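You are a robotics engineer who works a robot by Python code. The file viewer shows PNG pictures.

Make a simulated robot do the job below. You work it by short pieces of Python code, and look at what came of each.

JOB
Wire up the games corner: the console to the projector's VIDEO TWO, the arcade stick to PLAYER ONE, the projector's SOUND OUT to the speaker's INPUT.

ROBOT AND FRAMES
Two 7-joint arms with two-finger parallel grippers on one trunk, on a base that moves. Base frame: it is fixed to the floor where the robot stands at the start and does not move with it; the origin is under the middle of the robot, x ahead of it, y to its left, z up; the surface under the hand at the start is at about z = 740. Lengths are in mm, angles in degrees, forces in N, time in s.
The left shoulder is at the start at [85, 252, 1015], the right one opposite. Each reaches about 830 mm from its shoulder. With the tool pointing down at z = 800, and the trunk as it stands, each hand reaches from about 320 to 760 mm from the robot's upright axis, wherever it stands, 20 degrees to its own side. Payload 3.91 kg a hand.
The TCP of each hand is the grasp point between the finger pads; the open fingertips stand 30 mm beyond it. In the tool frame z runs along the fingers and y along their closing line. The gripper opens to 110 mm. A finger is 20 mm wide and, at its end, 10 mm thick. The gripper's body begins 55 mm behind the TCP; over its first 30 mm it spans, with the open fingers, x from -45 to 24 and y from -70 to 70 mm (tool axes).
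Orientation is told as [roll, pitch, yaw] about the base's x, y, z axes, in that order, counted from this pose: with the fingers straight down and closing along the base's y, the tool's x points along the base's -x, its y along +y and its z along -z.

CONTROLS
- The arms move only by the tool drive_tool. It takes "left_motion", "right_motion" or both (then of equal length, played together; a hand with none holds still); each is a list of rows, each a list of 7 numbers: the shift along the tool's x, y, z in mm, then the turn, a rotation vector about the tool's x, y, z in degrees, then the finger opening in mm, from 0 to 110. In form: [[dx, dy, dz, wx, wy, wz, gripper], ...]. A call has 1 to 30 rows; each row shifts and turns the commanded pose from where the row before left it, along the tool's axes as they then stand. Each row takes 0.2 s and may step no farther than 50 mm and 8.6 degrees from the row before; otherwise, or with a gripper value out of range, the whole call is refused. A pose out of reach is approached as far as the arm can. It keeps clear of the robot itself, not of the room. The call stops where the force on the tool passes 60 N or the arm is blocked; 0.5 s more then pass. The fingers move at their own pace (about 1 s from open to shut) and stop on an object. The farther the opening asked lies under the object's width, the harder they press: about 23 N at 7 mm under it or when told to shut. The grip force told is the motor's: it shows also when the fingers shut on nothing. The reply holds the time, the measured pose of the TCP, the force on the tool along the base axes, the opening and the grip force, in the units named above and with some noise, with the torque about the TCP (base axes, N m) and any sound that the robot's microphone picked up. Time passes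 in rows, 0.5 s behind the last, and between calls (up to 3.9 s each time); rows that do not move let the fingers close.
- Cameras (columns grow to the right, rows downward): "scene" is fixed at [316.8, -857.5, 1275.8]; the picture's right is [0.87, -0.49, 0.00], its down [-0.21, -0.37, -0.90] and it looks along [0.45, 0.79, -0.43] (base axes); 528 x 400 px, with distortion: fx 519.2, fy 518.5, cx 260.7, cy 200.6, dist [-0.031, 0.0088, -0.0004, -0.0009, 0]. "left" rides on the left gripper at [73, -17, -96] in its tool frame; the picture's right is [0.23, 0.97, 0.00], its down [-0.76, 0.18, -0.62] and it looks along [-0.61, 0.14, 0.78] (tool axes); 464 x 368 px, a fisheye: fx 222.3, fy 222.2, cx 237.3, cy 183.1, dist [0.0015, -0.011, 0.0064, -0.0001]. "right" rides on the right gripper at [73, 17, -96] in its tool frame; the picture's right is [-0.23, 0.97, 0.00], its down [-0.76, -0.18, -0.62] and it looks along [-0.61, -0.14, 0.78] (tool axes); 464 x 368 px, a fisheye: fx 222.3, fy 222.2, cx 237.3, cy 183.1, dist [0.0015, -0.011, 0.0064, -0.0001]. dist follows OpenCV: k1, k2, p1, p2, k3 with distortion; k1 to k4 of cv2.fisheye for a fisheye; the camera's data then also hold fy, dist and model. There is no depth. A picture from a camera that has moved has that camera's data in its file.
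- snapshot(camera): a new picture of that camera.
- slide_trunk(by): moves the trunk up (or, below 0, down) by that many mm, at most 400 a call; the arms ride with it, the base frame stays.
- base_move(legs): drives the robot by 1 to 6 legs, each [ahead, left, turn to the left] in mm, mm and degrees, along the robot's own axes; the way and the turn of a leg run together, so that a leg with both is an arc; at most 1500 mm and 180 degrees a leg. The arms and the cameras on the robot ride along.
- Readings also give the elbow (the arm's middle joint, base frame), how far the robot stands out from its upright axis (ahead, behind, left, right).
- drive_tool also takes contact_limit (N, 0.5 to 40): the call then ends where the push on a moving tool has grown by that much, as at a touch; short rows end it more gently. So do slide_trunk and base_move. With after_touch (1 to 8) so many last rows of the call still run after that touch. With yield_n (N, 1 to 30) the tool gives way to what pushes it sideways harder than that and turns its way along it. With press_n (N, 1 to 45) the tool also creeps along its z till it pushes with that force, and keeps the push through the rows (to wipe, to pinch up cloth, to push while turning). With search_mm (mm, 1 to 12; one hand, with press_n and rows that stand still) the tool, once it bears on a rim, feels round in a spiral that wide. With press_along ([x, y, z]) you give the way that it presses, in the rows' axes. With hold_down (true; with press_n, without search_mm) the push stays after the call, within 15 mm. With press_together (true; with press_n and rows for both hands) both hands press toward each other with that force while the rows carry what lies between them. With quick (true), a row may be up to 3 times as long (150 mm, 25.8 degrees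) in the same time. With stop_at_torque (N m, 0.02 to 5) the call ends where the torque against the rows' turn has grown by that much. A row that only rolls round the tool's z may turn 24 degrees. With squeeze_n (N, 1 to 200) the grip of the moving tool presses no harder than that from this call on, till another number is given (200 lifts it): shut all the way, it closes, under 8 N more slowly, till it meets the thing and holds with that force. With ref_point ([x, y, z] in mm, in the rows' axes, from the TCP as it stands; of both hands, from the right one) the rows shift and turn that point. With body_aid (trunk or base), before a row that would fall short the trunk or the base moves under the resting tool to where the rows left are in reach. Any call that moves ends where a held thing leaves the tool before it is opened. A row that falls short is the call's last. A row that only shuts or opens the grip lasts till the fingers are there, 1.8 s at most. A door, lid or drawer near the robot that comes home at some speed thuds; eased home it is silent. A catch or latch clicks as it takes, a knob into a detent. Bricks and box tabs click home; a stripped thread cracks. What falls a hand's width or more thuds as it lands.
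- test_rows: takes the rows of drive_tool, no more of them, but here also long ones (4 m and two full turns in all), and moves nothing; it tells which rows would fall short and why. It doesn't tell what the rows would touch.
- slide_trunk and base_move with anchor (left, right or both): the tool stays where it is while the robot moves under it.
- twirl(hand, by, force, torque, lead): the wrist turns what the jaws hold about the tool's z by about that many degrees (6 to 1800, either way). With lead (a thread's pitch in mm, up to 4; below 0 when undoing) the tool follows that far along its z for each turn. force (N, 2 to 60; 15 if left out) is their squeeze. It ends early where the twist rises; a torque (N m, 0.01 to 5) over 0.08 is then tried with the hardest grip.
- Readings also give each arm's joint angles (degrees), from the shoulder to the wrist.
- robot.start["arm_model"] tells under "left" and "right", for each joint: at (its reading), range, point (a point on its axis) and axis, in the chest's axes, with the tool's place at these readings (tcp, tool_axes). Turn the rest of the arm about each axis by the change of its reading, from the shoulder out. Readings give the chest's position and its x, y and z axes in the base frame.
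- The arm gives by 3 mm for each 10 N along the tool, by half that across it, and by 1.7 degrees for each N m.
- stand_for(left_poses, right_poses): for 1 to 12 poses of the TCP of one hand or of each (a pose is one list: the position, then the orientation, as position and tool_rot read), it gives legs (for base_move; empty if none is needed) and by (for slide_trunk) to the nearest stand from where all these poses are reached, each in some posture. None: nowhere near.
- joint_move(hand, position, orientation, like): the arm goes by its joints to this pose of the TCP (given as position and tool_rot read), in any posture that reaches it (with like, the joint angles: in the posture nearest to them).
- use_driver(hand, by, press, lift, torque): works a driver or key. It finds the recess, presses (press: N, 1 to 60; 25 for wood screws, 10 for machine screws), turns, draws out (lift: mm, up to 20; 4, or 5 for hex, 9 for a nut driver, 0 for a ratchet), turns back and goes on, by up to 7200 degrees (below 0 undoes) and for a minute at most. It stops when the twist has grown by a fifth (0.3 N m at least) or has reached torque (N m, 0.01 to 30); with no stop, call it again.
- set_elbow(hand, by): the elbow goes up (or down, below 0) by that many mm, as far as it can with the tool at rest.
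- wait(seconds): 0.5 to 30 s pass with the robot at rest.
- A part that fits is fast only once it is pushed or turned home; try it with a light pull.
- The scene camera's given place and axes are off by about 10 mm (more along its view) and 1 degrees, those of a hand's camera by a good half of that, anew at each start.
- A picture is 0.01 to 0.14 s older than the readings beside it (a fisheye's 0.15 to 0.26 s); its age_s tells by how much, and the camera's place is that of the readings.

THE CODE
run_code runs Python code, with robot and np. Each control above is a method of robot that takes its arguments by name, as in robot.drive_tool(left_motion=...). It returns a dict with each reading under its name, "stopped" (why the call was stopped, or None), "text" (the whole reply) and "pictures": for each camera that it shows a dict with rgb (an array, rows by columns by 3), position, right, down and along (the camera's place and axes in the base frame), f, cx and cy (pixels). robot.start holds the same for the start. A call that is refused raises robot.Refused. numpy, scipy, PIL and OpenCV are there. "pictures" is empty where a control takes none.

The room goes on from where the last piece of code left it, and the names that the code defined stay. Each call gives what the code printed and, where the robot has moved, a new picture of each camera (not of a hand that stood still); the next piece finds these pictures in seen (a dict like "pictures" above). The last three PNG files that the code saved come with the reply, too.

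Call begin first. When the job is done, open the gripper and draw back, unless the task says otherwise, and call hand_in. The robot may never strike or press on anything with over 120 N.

Request:
begin()

```text
The code runs in /workdir/runs/start0.
t: 0.0
left_position: [524.7, 251.8, 1031.4]
left_tool_rot: [-0.1, 0.0, 0.0]
left_contact_force: [0.5, -0.8, 0.1]
left_torque: [-0.01, 0.03, 0.01]
left_finger_gap: 109.9
left_gripper_force: 0.1
left_joint angles: [138.5, 42.8, -73.2, 92.4, 102.2, -115.2, 53.9]
left_elbow: [340.7, 456.5, 1086.0]
right_position: [429.9, -51.2, 1111.9]
right_tool_rot: [0.0, 0.0, -0.2]
right_contact_force: [0.1, 0.3, 0.1]
right_torque: [0.02, -0.01, 0.0]
right_finger_gap: 110.0
right_gripper_force: 0.0
right_joint angles: [149.2, 16.5, -69.3, 91.1, -63.5, 115.2, -94.9]
right_elbow: [378.5, -320.1, 1157.5]
trunk travel left (down, up): [-275.0, 239.0]
robot x, y, heading: [1.6, 0.4, -0.0]
stands out: [577.0, 319.0, 533.0, 391.0]
chest position: [68.4, 0.1, 1027.5]
chest axes: [[0.82, 0.0, -0.5723], [0.0, 1.0, 0.0], [0.5723, 0.0, 0.82]]
at 0 s; pictures: scene, right, left
```

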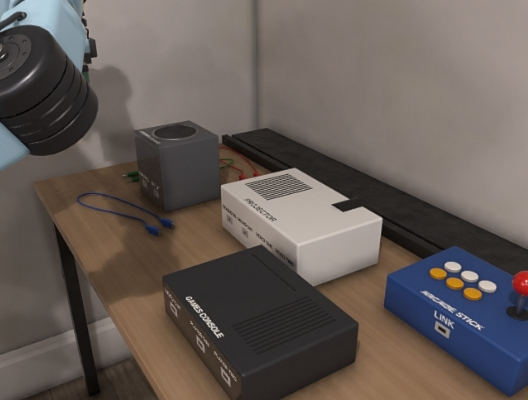

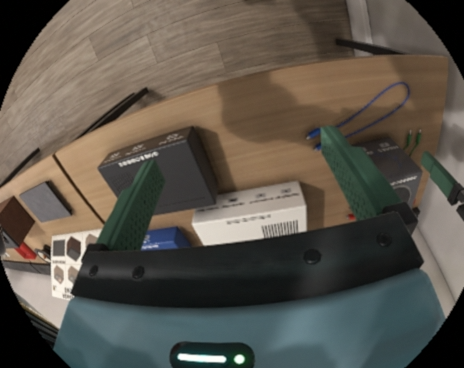

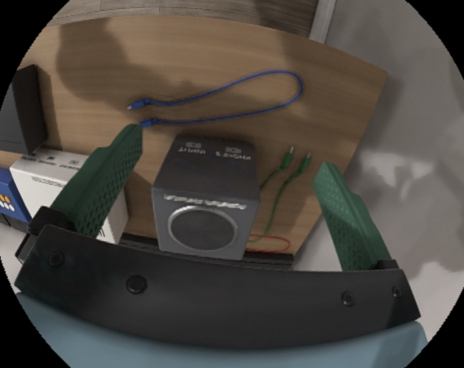

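```python
import cv2, json
from PIL import Image
print(robot.start.keys())
for k,v in robot.start.items():
    if k not in('pictures','text'): print(k, v)
for c,p in robot.start['pictures'].items():
    print(c, {k:v for k,v in p.items() if k!='rgb'})
    Image.fromarray(p['rgb']).resize((p['rgb'].shape[1]*3,p['rgb'].shape[0]*3),Image.BICUBIC).save(f'{c}_0.png')
```

```text
dict_keys(['stopped', 'text', 't', 'left_position', 'left_tool_rot', 'left_contact_force', 'left_torque', 'left_finger_gap', 'left_gripper_force', 'left_joint angles', 'left_elbow', 'right_position', 'right_tool_rot', 'right_contact_force', 'right_torque', 'right_finger_gap', 'right_gripper_force', 'right_joint angles', 'right_elbow', 'trunk travel left (down, up)', 'robot x, y, heading', 'stands out', 'chest position', 'chest axes', 'pictures', 'arm_model'])
stopped None
t 0.0
left_position [524.7, 251.8, 1031.4]
left_tool_rot [-0.1, 0.0, 0.0]
left_contact_force [0.5, -0.8, 0.1]
left_torque [-0.01, 0.03, 0.01]
left_finger_gap 109.9
left_gripper_force 0.1
left_joint angles [138.5, 42.8, -73.2, 92.4, 102.2, -115.2, 53.9]
left_elbow [340.7, 456.5, 1086.0]
right_position [429.9, -51.2, 1111.9]
right_tool_rot [0.0, 0.0, -0.2]
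right_contact_force [0.1, 0.3, 0.1]
right_torque [0.02, -0.01, 0.0]
right_finger_gap 110.0
right_gripper_force 0.0
right_joint angles [149.2, 16.5, -69.3, 91.1, -63.5, 115.2, -94.9]
right_elbow [378.5, -320.1, 1157.5]
trunk travel left (down, up) [-275.0, 239.0]
robot x, y, heading [1.6, 0.4, -0.0]
stands out [577.0, 319.0, 533.0, 391.0]
chest position [68.4, 0.1, 1027.5]
chest axes [[0.82, 0.0, -0.5723], [0.0, 1.0, 0.0], [0.5723, 0.0, 0.82]]
arm_model {'left': {'at': [138.46, 42.84, -73.21, 92.43, 102.24, -115.17, 53.88], 'range': [[-66.0, 170.0], [-23.0, 147.0], [-147.0, 147.0], [2.0, 144.0], [-164.0, 164.0], [-115.0, 115.0], [-172.0, 172.0]], 'point': [[20.0, 182.0, 0.0], [20.0, 252.0, 0.0], [68.5, 319.9, 54.8], [188.3, 457.2, 203.0], [222.3, 404.9, 284.7], [262.9, 252.4, 421.5], [294.3, 252.3, 376.4]], 'axis': [[0.0, -1.0, 0.0], [-0.7485, 0.0, 0.6631], [-0.4863, -0.6799, -0.5489], [0.8468, -0.2118, -0.4879], [-0.1946, 0.7303, -0.6548], [-0.6633, -0.5898, -0.4606], [-0.5713, 0.0014, 0.8208]], 'slides': [False, False, False, False, False, False, False], 'tcp': [371.5, 252.1, 265.6], 'tool_axes': [[-0.8208, -0.0004, -0.5713], [0.0005, 1.0, -0.0014], [0.5713, -0.0014, -0.8208]]}, 'right': {'at': [149.22, 16.49, -69.27, 91.08, -63.51, 115.16, -94.93], 'range': [[-66.0, 170.0], [-23.0, 147.0], [-147.0, 147.0], [2.0, 144.0], [-164.0, 164.0], [-115.0, 115.0], [-172.0, 172.0]], 'point': [[20.0, -182.0, 0.0], [20.0, -252.0, 0.0], [69.0, -280.3, 82.3], [178.2, -319.6, 286.4], [175.4, -238.9, 350.1], [138.3, -50.5, 432.3], [169.7, -50.5, 387.1]], 'axis': [[0.0, -1.0, 0.0], [0.8592, 0.0, -0.5117], [0.4906, -0.2839, 0.8238], [-0.855, -0.3394, 0.3922], [-0.1775, 0.902, 0.3936], [-0.8175, 0.0875, -0.5692], [0.5713, -0.0008, -0.8207]], 'slides': [False, False, False, False, False, False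, False], 'tcp': [246.9, -50.6, 276.4], 'tool_axes': [[-0.8207, 0.0016, -0.5713], [0.0018, 1.0, 0.0002], [0.5713, -0.0008, -0.8207]]}}
scene {'position': array([ 316.8, -857.5, 1275.8]), 'right': array([ 0.8702, -0.4926,  0.    ]), 'down': array([-0.2105, -0.3719, -0.9041]), 'along': array([ 0.4454,  0.7868, -0.4273]), 'f': 519.2, 'cx': 260.7, 'cy': 200.6, 'fy': 518.5, 'dist': array([-0.031 ,  0.0088, -0.0004, -0.0009,  0.    ]), 'model': 'radial', 'age_s': 0.046}
right {'position': array([ 358.2,  -34.2, 1208. ]), 'right': array([ 2.300e-01,  9.732e-01, -8.000e-04]), 'down': array([ 0.7623, -0.1797,  0.6219]), 'along': array([ 0.6051, -0.1437, -0.7831]), 'f': 222.3, 'cx': 237.3, 'cy': 183.1, 'fy': 222.2, 'dist': array([ 0.0015, -0.011 ,  0.0064, -0.0001]), 'model': 'fisheye', 'age_s': 0.221}
left {'position': array([ 453.4,  234. , 1127.1]), 'right': array([-0.2274,  0.9739, -0.    ]), 'down': array([0.763 , 0.1781, 0.6213]), 'along': array([ 0.6051,  0.1412, -0.7835]), 'f': 222.3, 'cx': 237.3, 'cy': 183.1, 'fy': 222.2, 'dist': array([ 0.0015, -0.011 ,  0.0064, -0.0001]), 'model': 'fisheye', 'age_s': 0.171}
at 0 s; pictures: scene_0.png, right_0.png, left_0.png
```

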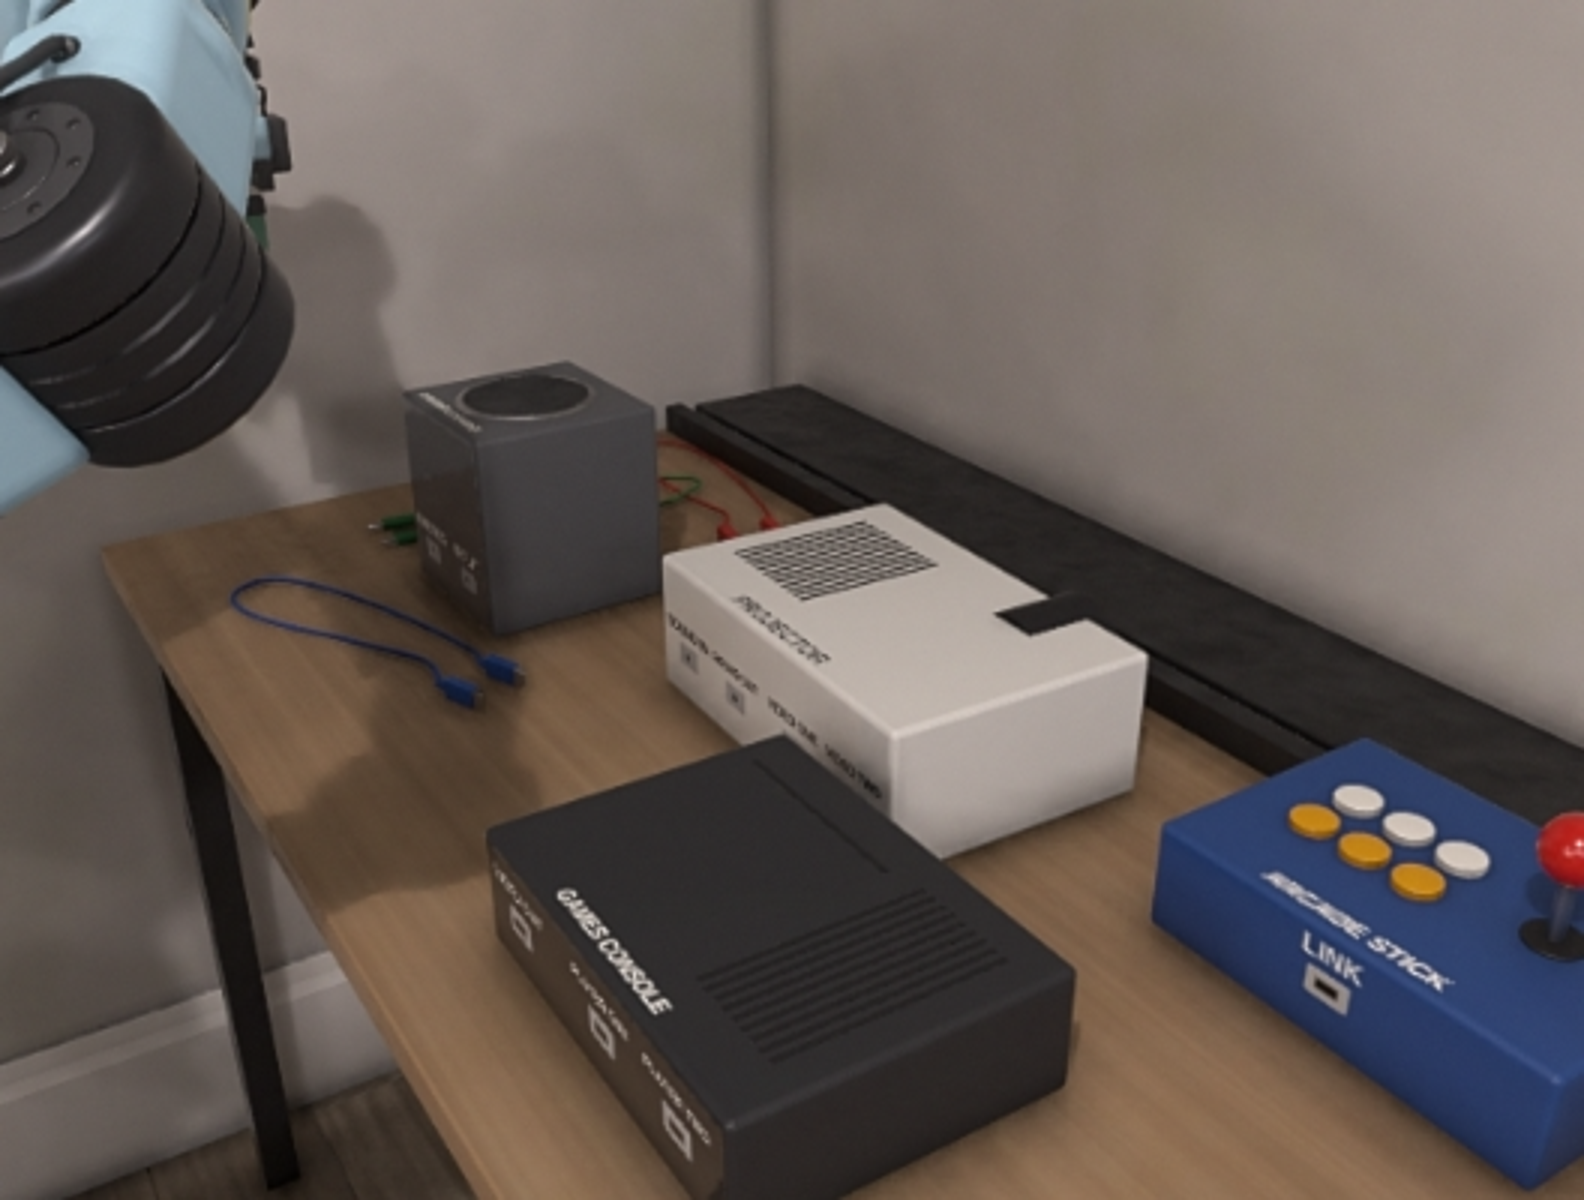

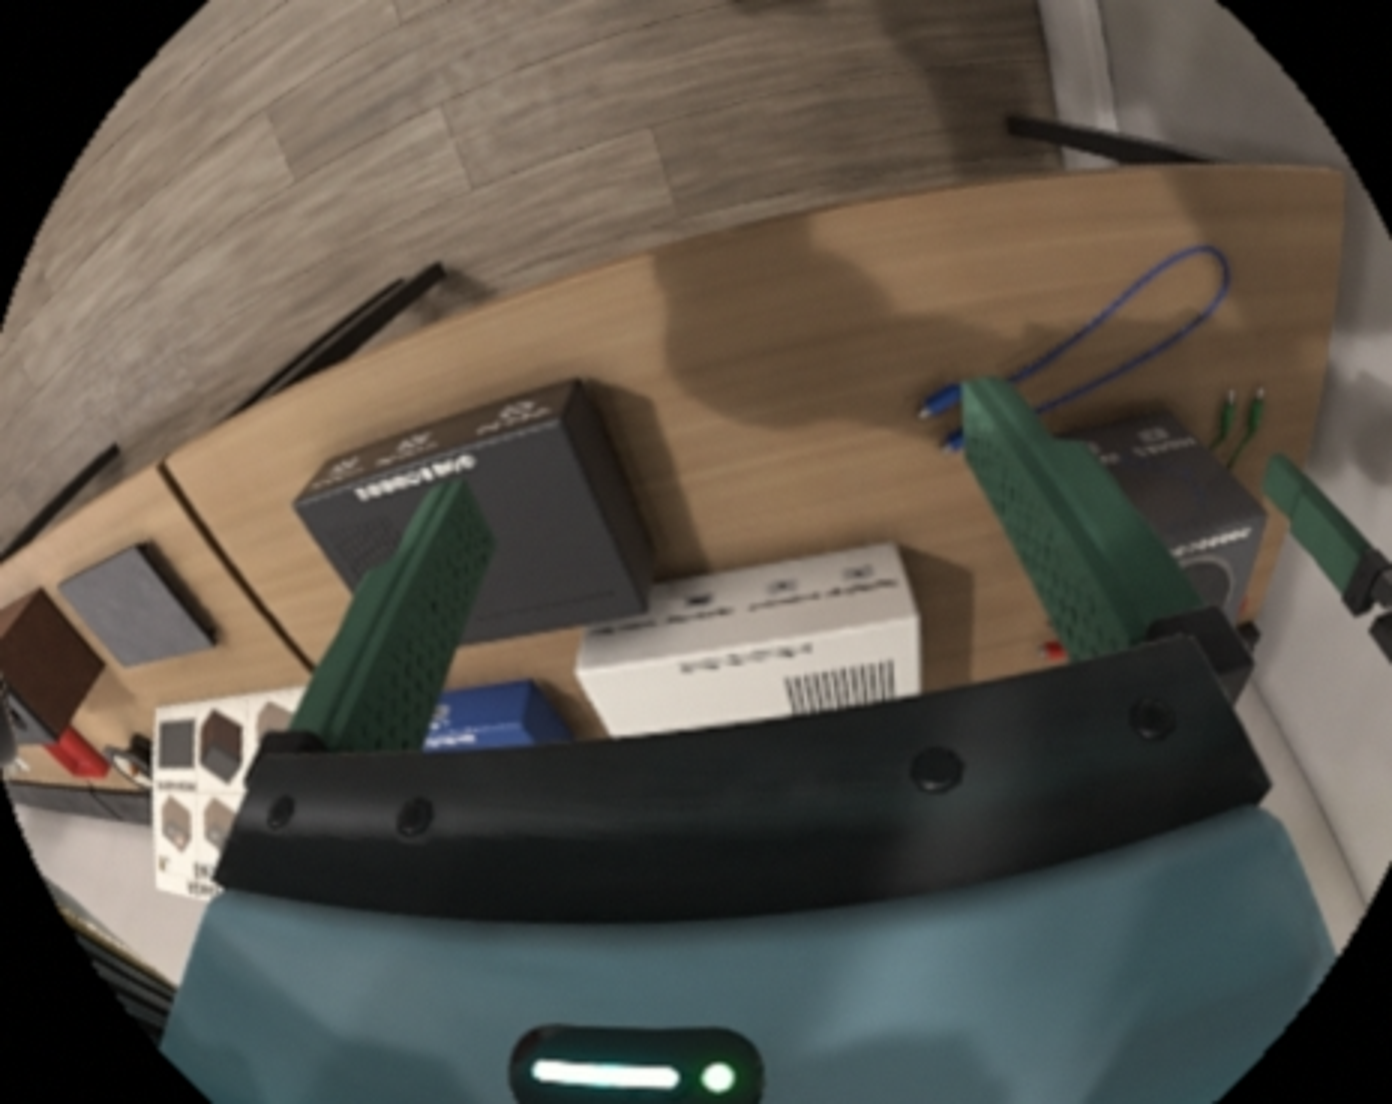

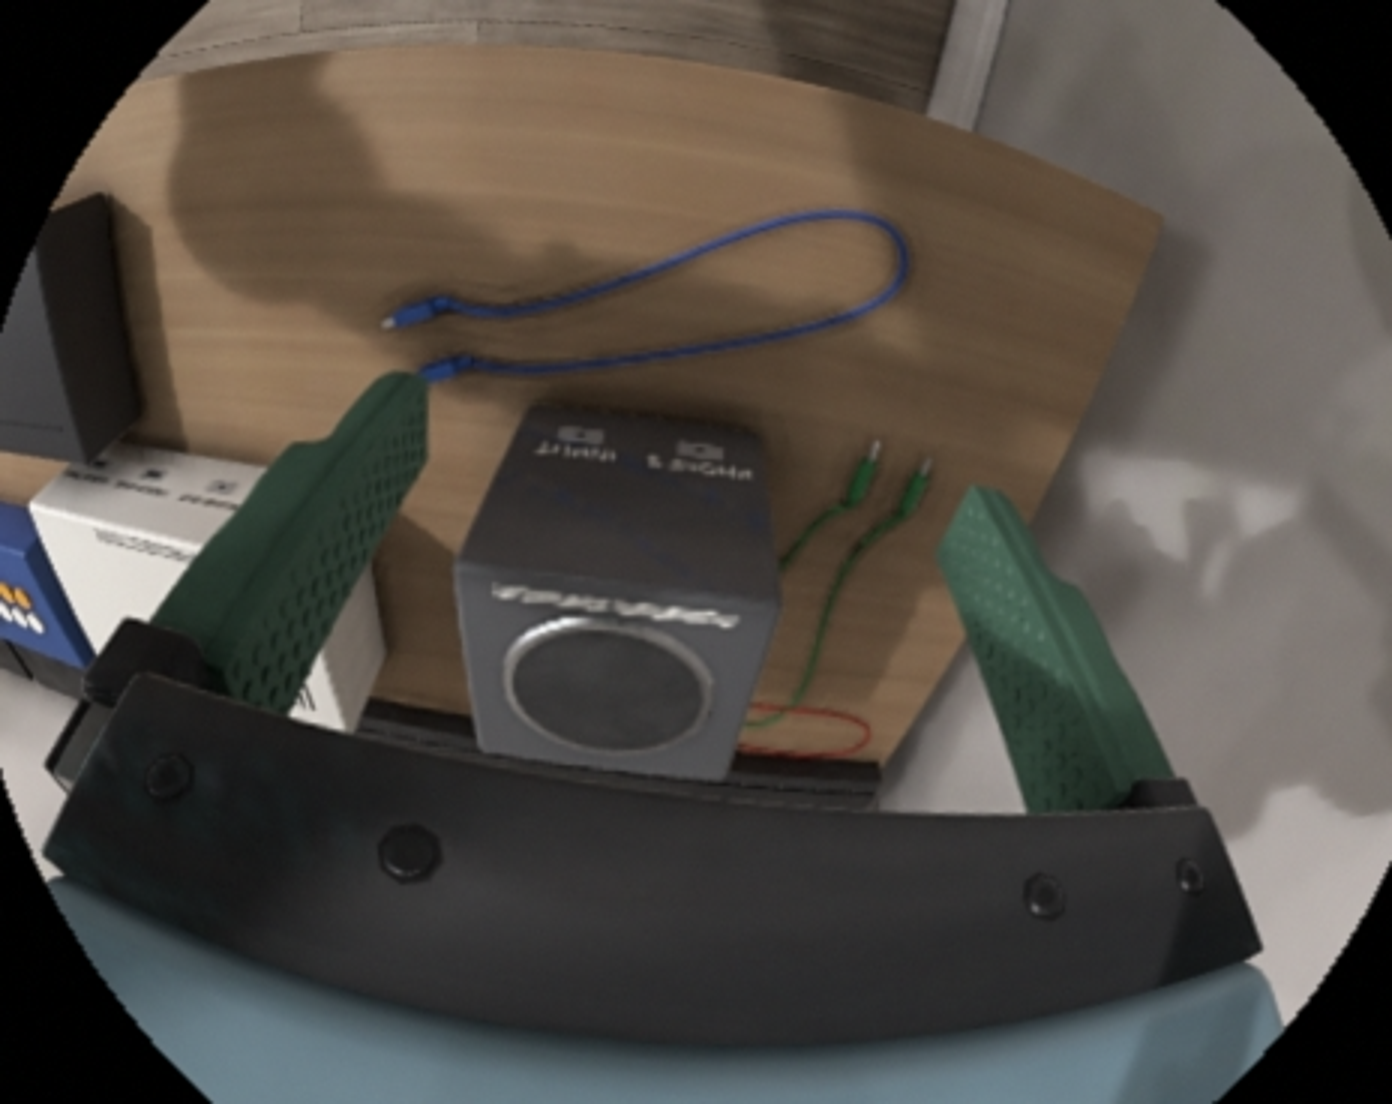

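```python
from scipy.spatial.transform import Rotation as Rot
np.set_printoptions(precision=2, suppress=True, linewidth=200)
def camR(p): 
    M=np.array([p['right'],p['down'],p['along']],float).T
    U,S,Vt=np.linalg.svd(M); return U@Vt
def proj(p,X):
    X=np.atleast_2d(np.array(X,float)); sh=X.shape[:-1]; X=X.reshape(-1,3)
    c=(X-p['position'])@camR(p)
    d=p['dist']
    if p['model']=='fisheye':
        r=np.hypot(c[:,0],c[:,1]); th=np.arctan2(r,c[:,2])
        td=th*(1+d[0]*th**2+d[1]*th**4+d[2]*th**6+d[3]*th**8)
        s=td/np.maximum(r,1e-9); x=c[:,0]*s; y=c[:,1]*s
    else:
        a=c[:,0]/c[:,2]; b=c[:,1]/c[:,2]; r2=a*a+b*b
        k=1+d[0]*r2+d[1]*r2**2+d[4]*r2**3
        x=a*k+2*d[2]*a*b+d[3]*(r2+2*a*a); y=b*k+d[2]*(r2+2*b*b)+2*d[3]*a*b
    return np.stack([p['f']*x+p['cx'],p['fy']*y+p['cy']],-1).reshape(sh+(2,))
def ray(p,uv):
    x=(uv[0]-p['cx'])/p['f']; y=(uv[1]-p['cy'])/p['fy']; d=p['dist']
    if p['model']=='fisheye':
        td=np.hypot(x,y); th=td
        for i in range(20): th=td/(1+d[0]*th**2+d[1]*th**4+d[2]*th**6+d[3]*th**8)
        s=np.sin(th)/max(td,1e-9); c=np.array([x*s,y*s,np.cos(th)])
    else:
        a,b=x,y
        for i in range(20):
            r2=a*a+b*b;k=1+d[0]*r2+d[1]*r2**2+d[4]*r2**3
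            a,b=(x-(2*d[2]*a*b+d[3]*(r2+2*a*a)))/k,(y-(d[2]*(r2+2*b*b)+2*d[3]*a*b))/k
        c=np.array([a,b,1]);c/=np.linalg.norm(c)
    return camR(p)@c
def onz(p,uv,z):
    r=ray(p,uv); return p['position']+r*(z-p['position'][2])/r[2]
def tri(obs):
    A=np.zeros((3,3));b=np.zeros(3)
    for p,uv in obs:
        r=ray(p,uv);M=np.eye(3)-np.outer(r,r);A+=M;b+=M@p['position']
    X=np.linalg.solve(A,b)
    return X,[np.round(proj(p,X)[0]-uv,1) for p,uv in obs]
def planeview(p,O,U,V,ur,vr,s=2,grid=50,name=None,interp=cv2.INTER_CUBIC,gain=1.0):
    # columns along U, rows along V
    us=np.arange(ur[0],ur[1],np.sign(ur[1]-ur[0])/s); vs=np.arange(vr[0],vr[1],np.sign(vr[1]-vr[0])/s)
    UU,VV=np.meshgrid(us,vs)
    X=np.array(O,float)+UU[...,None]*np.array(U,float)+VV[...,None]*np.array(V,float)
    uv=proj(p,X).astype(np.float32)
    im=cv2.remap(p['rgb'],uv[...,0],uv[...,1],interp)
    im=np.clip(im.astype(float)*gain,0,255).astype(np.uint8).copy()
    if grid:
        ov=im.copy()
        for g in np.arange(np.ceil(min(ur)/grid)*grid,max(ur),grid):
            c=int(round(abs(g-ur[0])*s)); cv2.line(ov,(c,0),(c,im.shape[0]),(255,255,0),1); cv2.putText(im,f'{g:.0f}',(c+2,12),0,0.45,(255,255,0),1);cv2.putText(ov,f'{g:.0f}',(c+2,12),0,0.45,(255,255,0),1)
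        for g in np.arange(np.ceil(min(vr)/grid)*grid,max(vr),grid):
            c=int(round(abs(g-vr[0])*s)); cv2.line(ov,(0,c),(im.shape[1],c),(255,255,0),1); cv2.putText(im,f'{g:.0f}',(2,c-2),0,0.45,(255,255,0),1);cv2.putText(ov,f'{g:.0f}',(2,c-2),0,0.45,(255,255,0),1)
        im=cv2.addWeighted(im,0.7,ov,0.3,0)
    if name: Image.fromarray(im).save(name)
    return im
def top(p,z,xr,yr,s=2,grid=50,name=None,gain=1.0):
    return planeview(p,[0,0,z],[0,1,0],[1,0,0],(max(yr),min(yr)),(max(xr),min(xr)),s,grid,name,gain=gain)
P0=robot.start['pictures']
top(P0['left'],740,(300,1000),(-500,600),1.3,50,'a.png')
top(P0['right'],740,(300,1000),(-600,600),1.3,50,'b.png')
top(P0['scene'],740,(300,1000),(-500,600),1.3,50,'c.png')
```

```text
at 0 s; pictures: a.png, b.png, c.png
```

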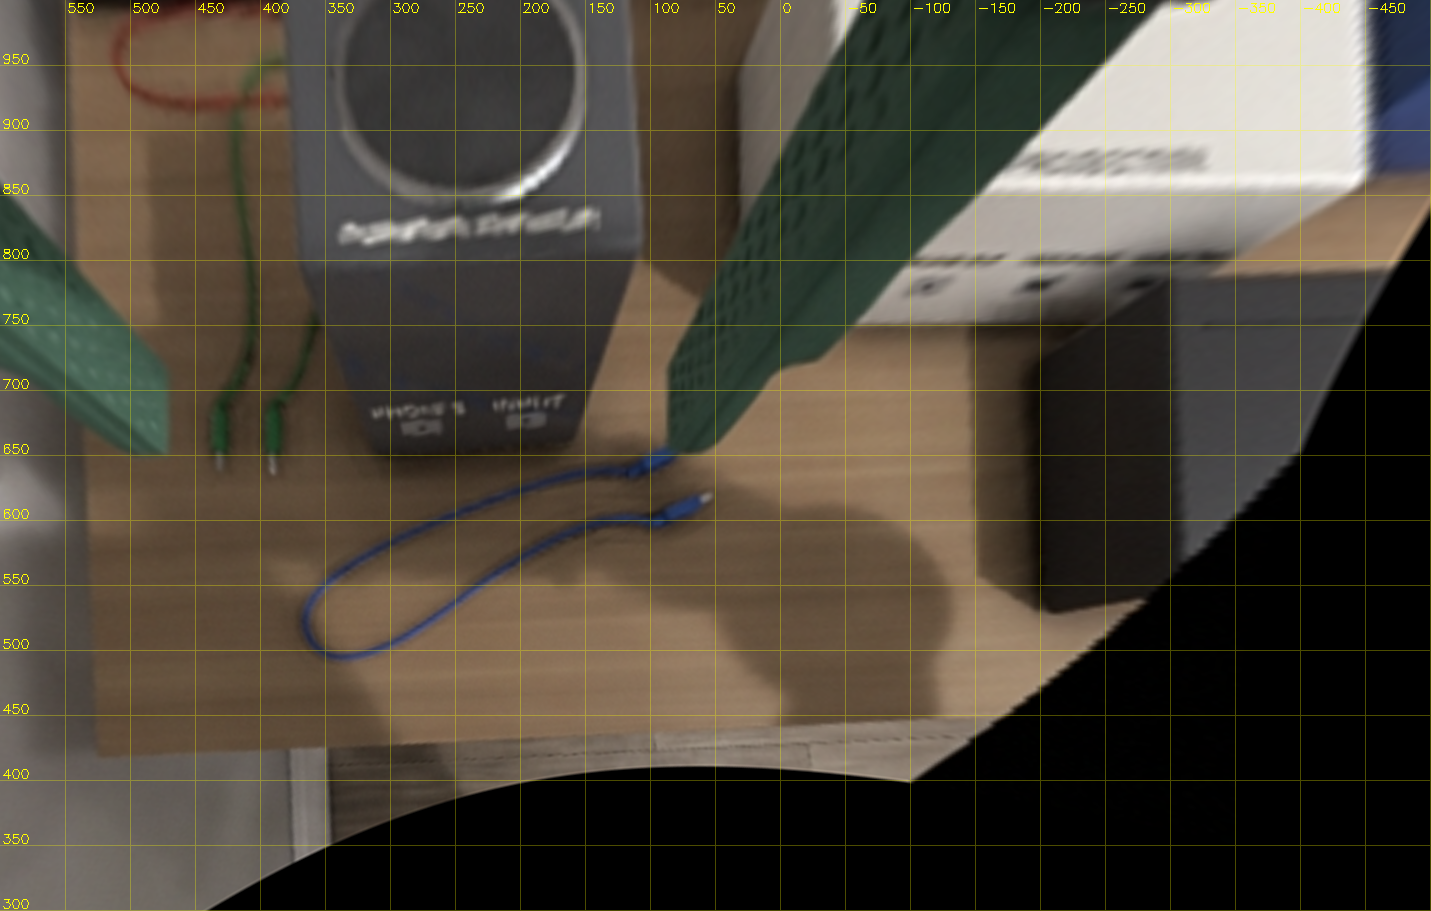

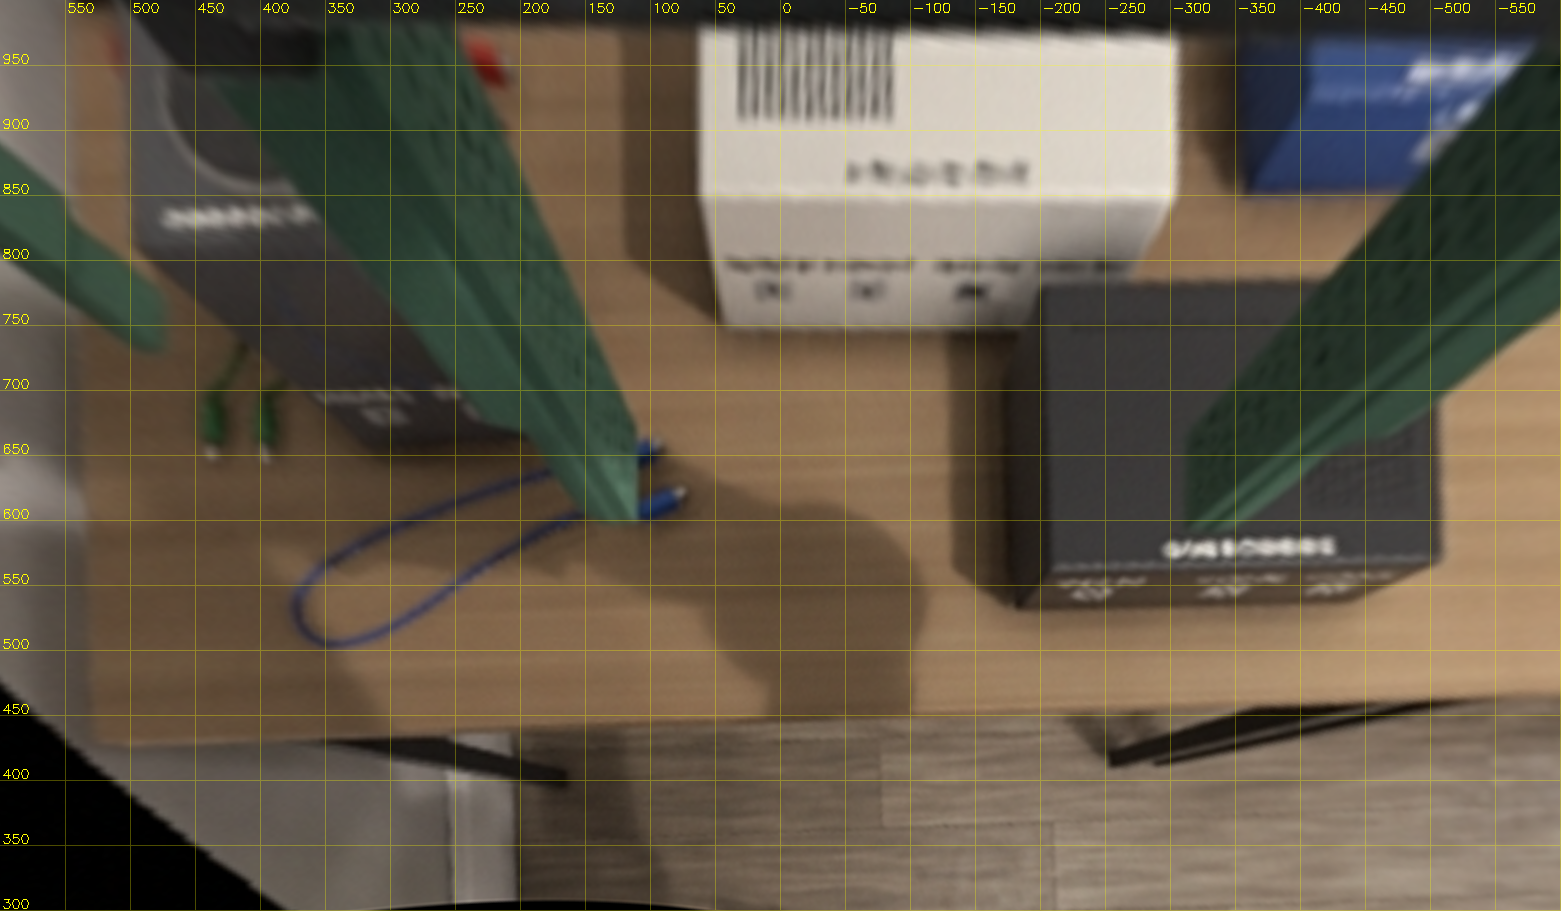

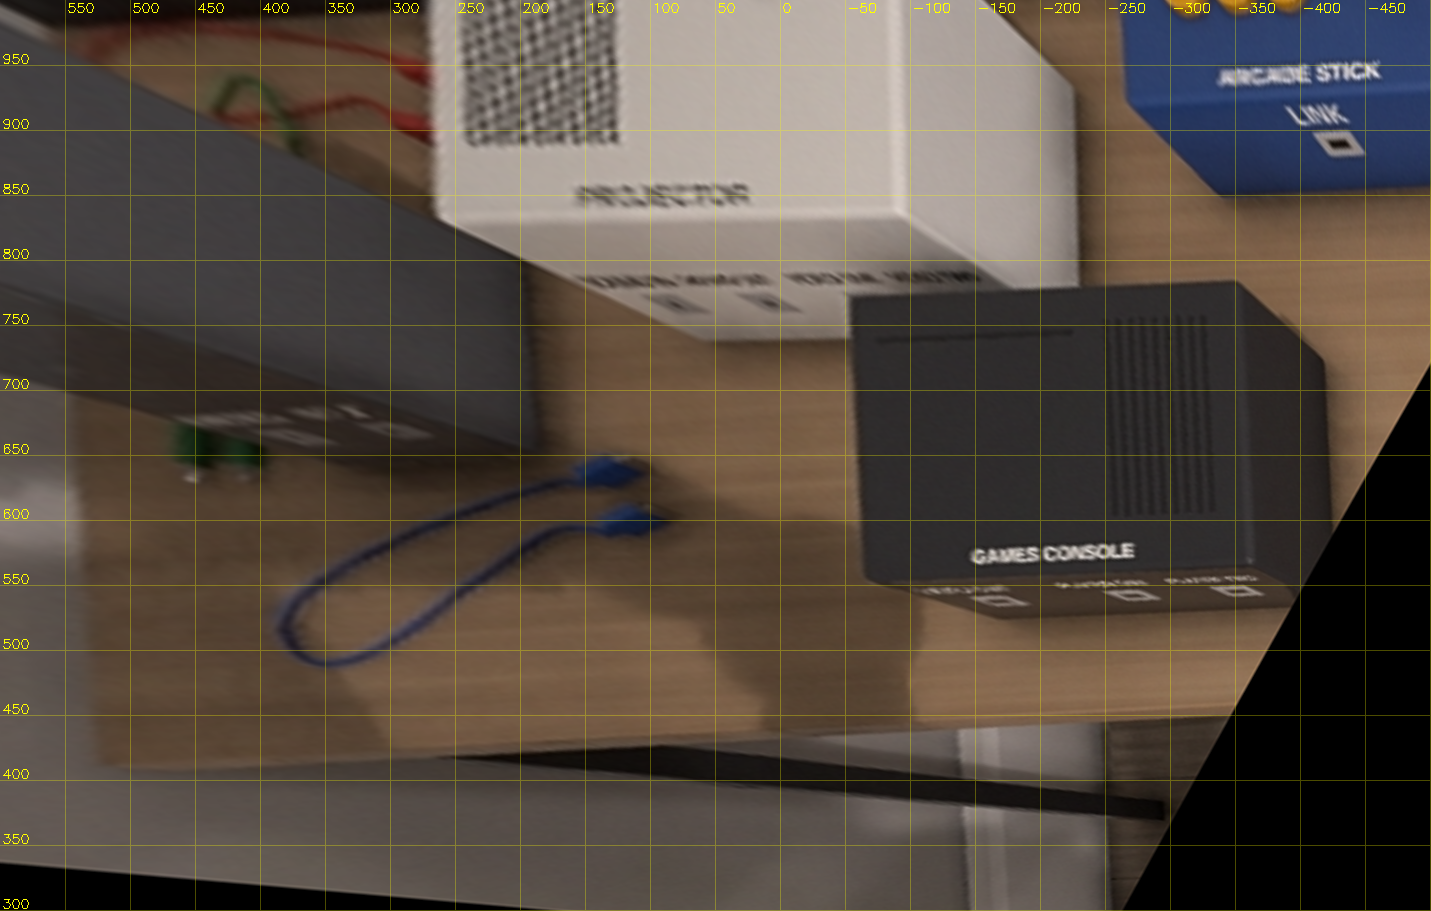

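```python
R0=np.diag([-1.,1.,-1.])
def rpy2R(r): return Rot.from_euler('xyz',r,degrees=True).as_matrix()@R0
def R2rpy(R): return Rot.from_matrix(R@R0.T).as_euler('xyz',degrees=True)
S={'last':robot.start,'grip':{'left':110,'right':110}}
def upd(r,show=True):
    S['last']=r
    if show: brief(r)
    return r
def brief(r,hands=('left','right')):
    print('t',r.get('t'),'stopped:',r.get('stopped'), 'base',r.get('robot x, y, heading'),'out',r.get('stands out'))
    for h in hands:
        if h+'_position' in r:
            print(' ',h,'p',r[h+'_position'],'r',r[h+'_tool_rot'],'F',r[h+'_contact_force'],'T',r[h+'_torque'],'gap',r[h+'_finger_gap'],'gf',r[h+'_gripper_force'],'elb',r.get(h+'_elbow'),'j',r.get(h+'_joint angles'))
    known=('t:','left_','right_','trunk travel','robot x','stands out','chest ')
    for l in r['text'].split('\n'):
        if l.strip() and not l.startswith(known): print('  >>',l)
def pose(h):
    r=S['last']; return np.array(r[h+'_position'],float), rpy2R(r[h+'_tool_rot'])
def mkrows(p0,Ra,p1,Rb,g,step=30,astep=6,nmin=1):
    rv=Rot.from_matrix(Ra.T@Rb).as_rotvec()
    n=int(max(nmin,np.ceil(np.linalg.norm(p1-p0)/step),np.ceil(np.degrees(np.linalg.norm(rv))/astep)))
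    rows=[];R=Ra.copy();dR=Rot.from_rotvec(rv/n).as_matrix()
    for i in range(n):
        d=R.T@((p1-p0)/n); rows.append([float(x) for x in d]+[float(x) for x in np.degrees(rv/n)]+[float(g)]); R=R@dR
    return rows
def asR(o,Rc):
    if o is None: return Rc
    o=np.array(o,float)
    return o if o.shape==(3,3) else rpy2R(o)
def pathrows(h,wps,g=None,step=30,astep=6):
    p,R=pose(h); g=S['grip'][h] if g is None else g; rows=[]
    for w in wps:
        p1=p if w[0] is None else np.array(w[0],float); R1=asR(w[1],R)
        rows+=mkrows(p,R,p1,R1,g,step,astep); p,R=p1,R1
    return rows
def drive(h,rows,show=True,**kw):
    for i in range(0,len(rows),30):
        r=robot.drive_tool(**{h+'_motion':rows[i:i+30]},**kw); S['last']=r; S['grip'][h]=rows[min(i+29,len(rows)-1)][6]
        if r['stopped']: break
    if show: brief(r,(h,))
    return r
def go(h,p=None,o=None,g=None,step=30,astep=6,show=True,**kw):
    return drive(h,pathrows(h,[(p,o)],g,step,astep),show,**kw)
def test(h,wps,g=None):
    rows=pathrows(h,wps,g,1000,170)
    r=robot.test_rows(**{h+'_motion':rows}); print(r['text']); return r
PICS={}
def snap(c,name=None):
    r=robot.snapshot(camera=c); p=r['pictures'][c]
    if name: PICS[name]=p
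    return p
def up(p,name,s=3,crop=None,rot=True,gain=1.0,gamma=1.0):
    im=p['rgb']
    if crop: im=im[crop[1]:crop[3],crop[0]:crop[2]]
    im=cv2.resize(im,None,fx=s,fy=s,interpolation=cv2.INTER_CUBIC)
    im=(np.clip((im/255.*gain),0,1)**gamma*255).astype(np.uint8)
    if rot and p['model']=='fisheye': im=im[::-1,::-1]
    Image.fromarray(im).save(name)
for uv in [(1000/3,20/3),(975/3,125/3),(930/3,110/3),(950/3,10/3)]: print(onz(P0['left'],uv,0),onz(P0['left'],uv,100))
test('right',[([600,-220,1050],[0,0,0])])
r=go('right',[600,-220,1050],[0,0,0])
p=snap('right','r1'); up(p,'a.png')
top(p,740,(400,1100),(-700,300),1.5,50,'b.png');
```

```text
[156.94 641.83   0.  ] [183.24 605.64 100.  ]
[355.62 656.47   0.  ] [364.3  618.99 100.  ]
[360.15 574.44   0.  ] [368.43 544.24 100.  ]
[176.86 556.38   0.  ] [201.39 527.78 100.  ]
every row is in reach
t 2.3 stopped: None base [1.6, 0.4, -0.0] out [653.0, 319.0, 533.0, 459.0]
  right p [600.6, -219.4, 1048.8] r [0.1, 0.1, -0.2] F [-0.5, -0.5, 0.3] T [0.0, -0.01, 0.01] gap 110.0 gf 0.0 elb [366.1, -388.4, 1130.1] j [146.8, 29.4, -86.8, 68.4, -76.6, 109.8, -138.0]
  >> right joints allow a turn about the tool's z of: [320.0, -30.0]
at 2 s; pictures: scene, right, a.png, b.png
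```

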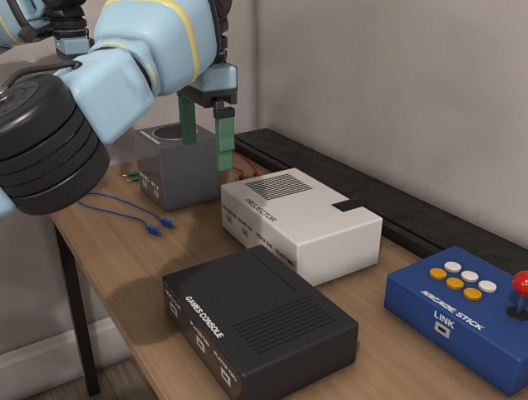

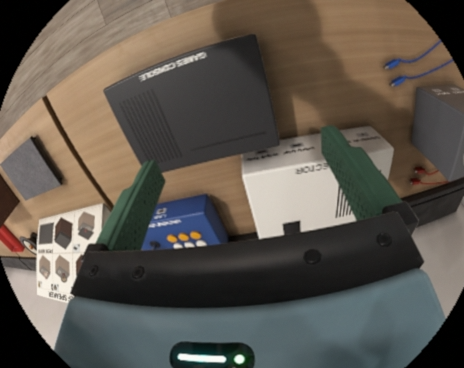

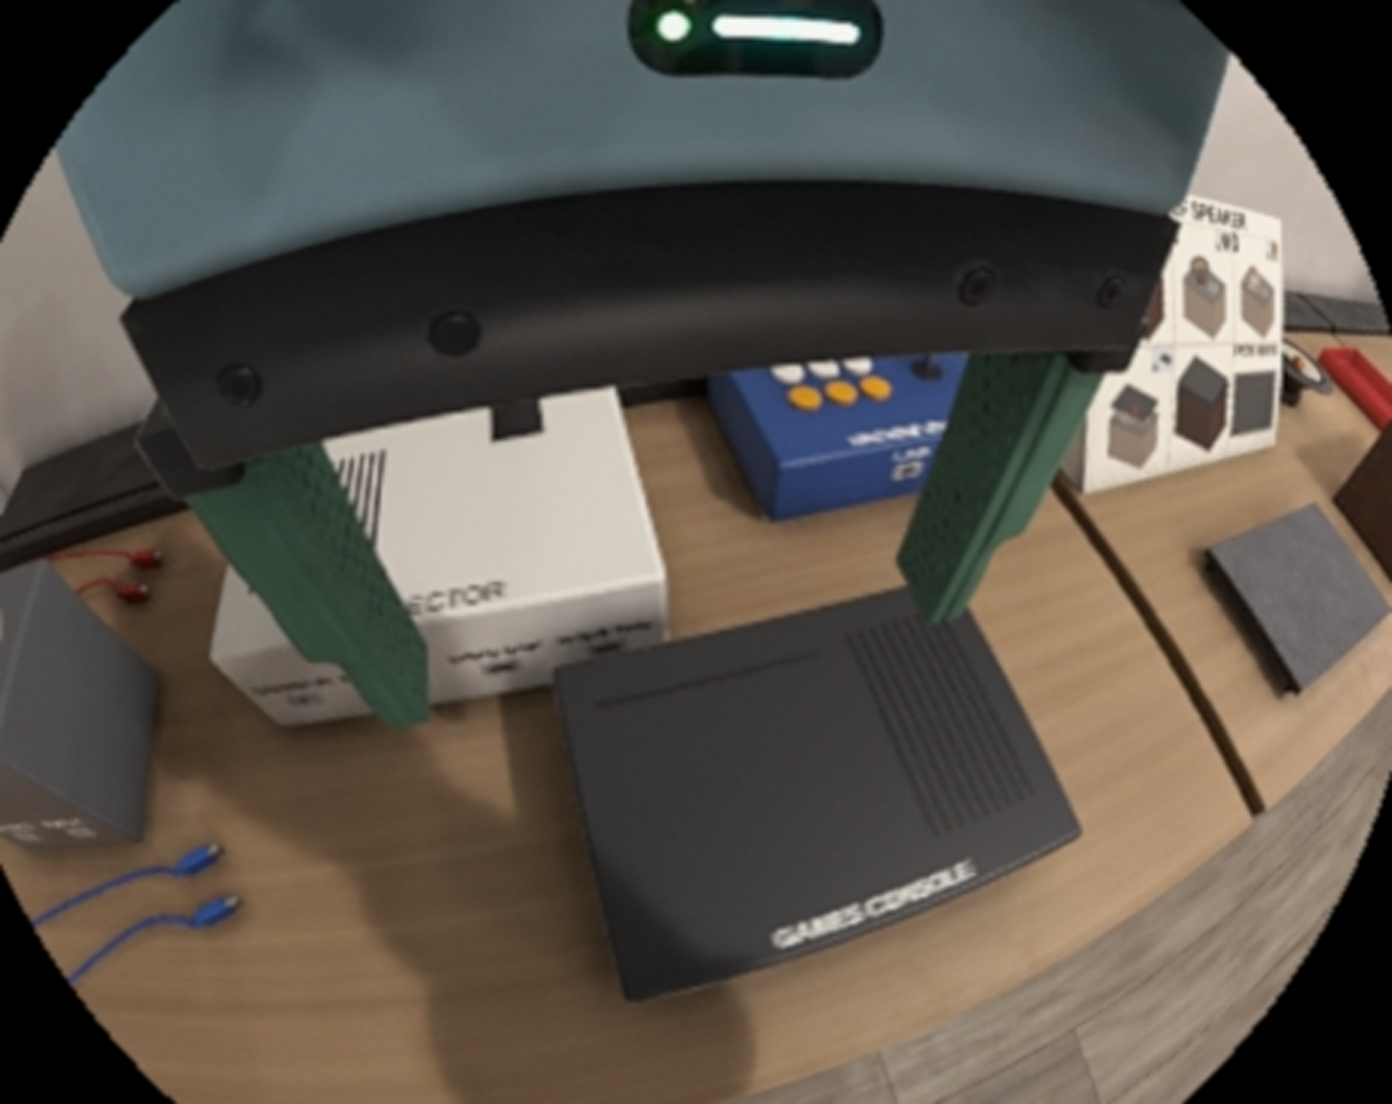

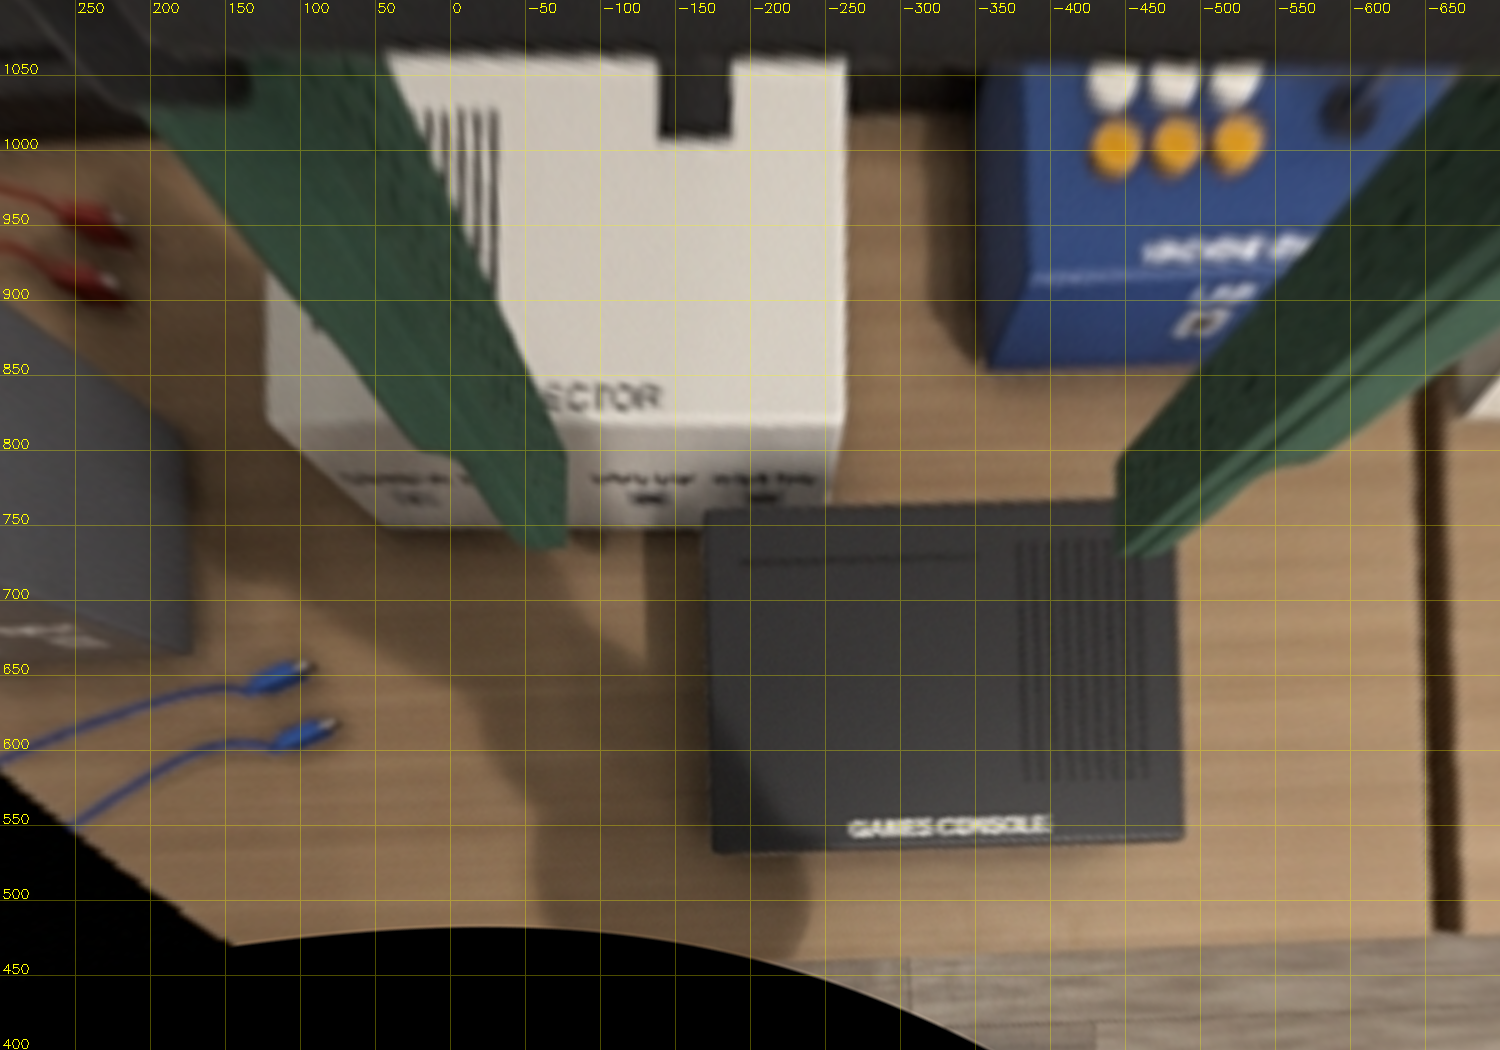

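```python
test('right',[([600,0,950],[0,0,0]),([620,40,850],[0,0,0])])
r=go('right',[600,0,950],[0,0,0])
p=snap('right','r2'); up(p,'a.png')
r=go('right',[620,40,850],[0,0,0])
p=snap('right','r3'); up(p,'b.png')
top(p,747,(560,700),(0,200),6,10,'c.png');
```

```text
every row is in reach
t 4.6 stopped: None base [1.6, 0.4, -0.0] out [649.0, 319.0, 533.0, 313.0]
  right p [598.0, 0.7, 949.7] r [-0.2, 0.1, 0.4] F [0.2, 0.6, 0.5] T [0.01, -0.03, 0.03] gap 110.0 gf 0.0 elb [410.1, -235.8, 1091.3] j [138.3, 2.8, -89.2, 59.3, -79.2, 98.2, -123.0]
  >> right joints allow a turn about the tool's z of: [300.0, -50.0]
t 5.9 stopped: None base [1.6, 0.4, -0.0] out [672.0, 319.0, 533.0, 312.0]
  right p [620.1, 39.4, 850.3] r [0.0, -0.2, -0.2] F [-0.7, 0.0, 0.1] T [0.0, 0.02, -0.01] gap 110.0 gf 0.0 elb [411.6, -188.3, 1035.1] j [129.1, -5.9, -93.2, 47.4, -84.6, 90.0, -126.6]
  >> right joints allow a turn about the tool's z of: [300.0, -40.0]
at 6 s; pictures: scene, right, a.png, b.png, c.png
```

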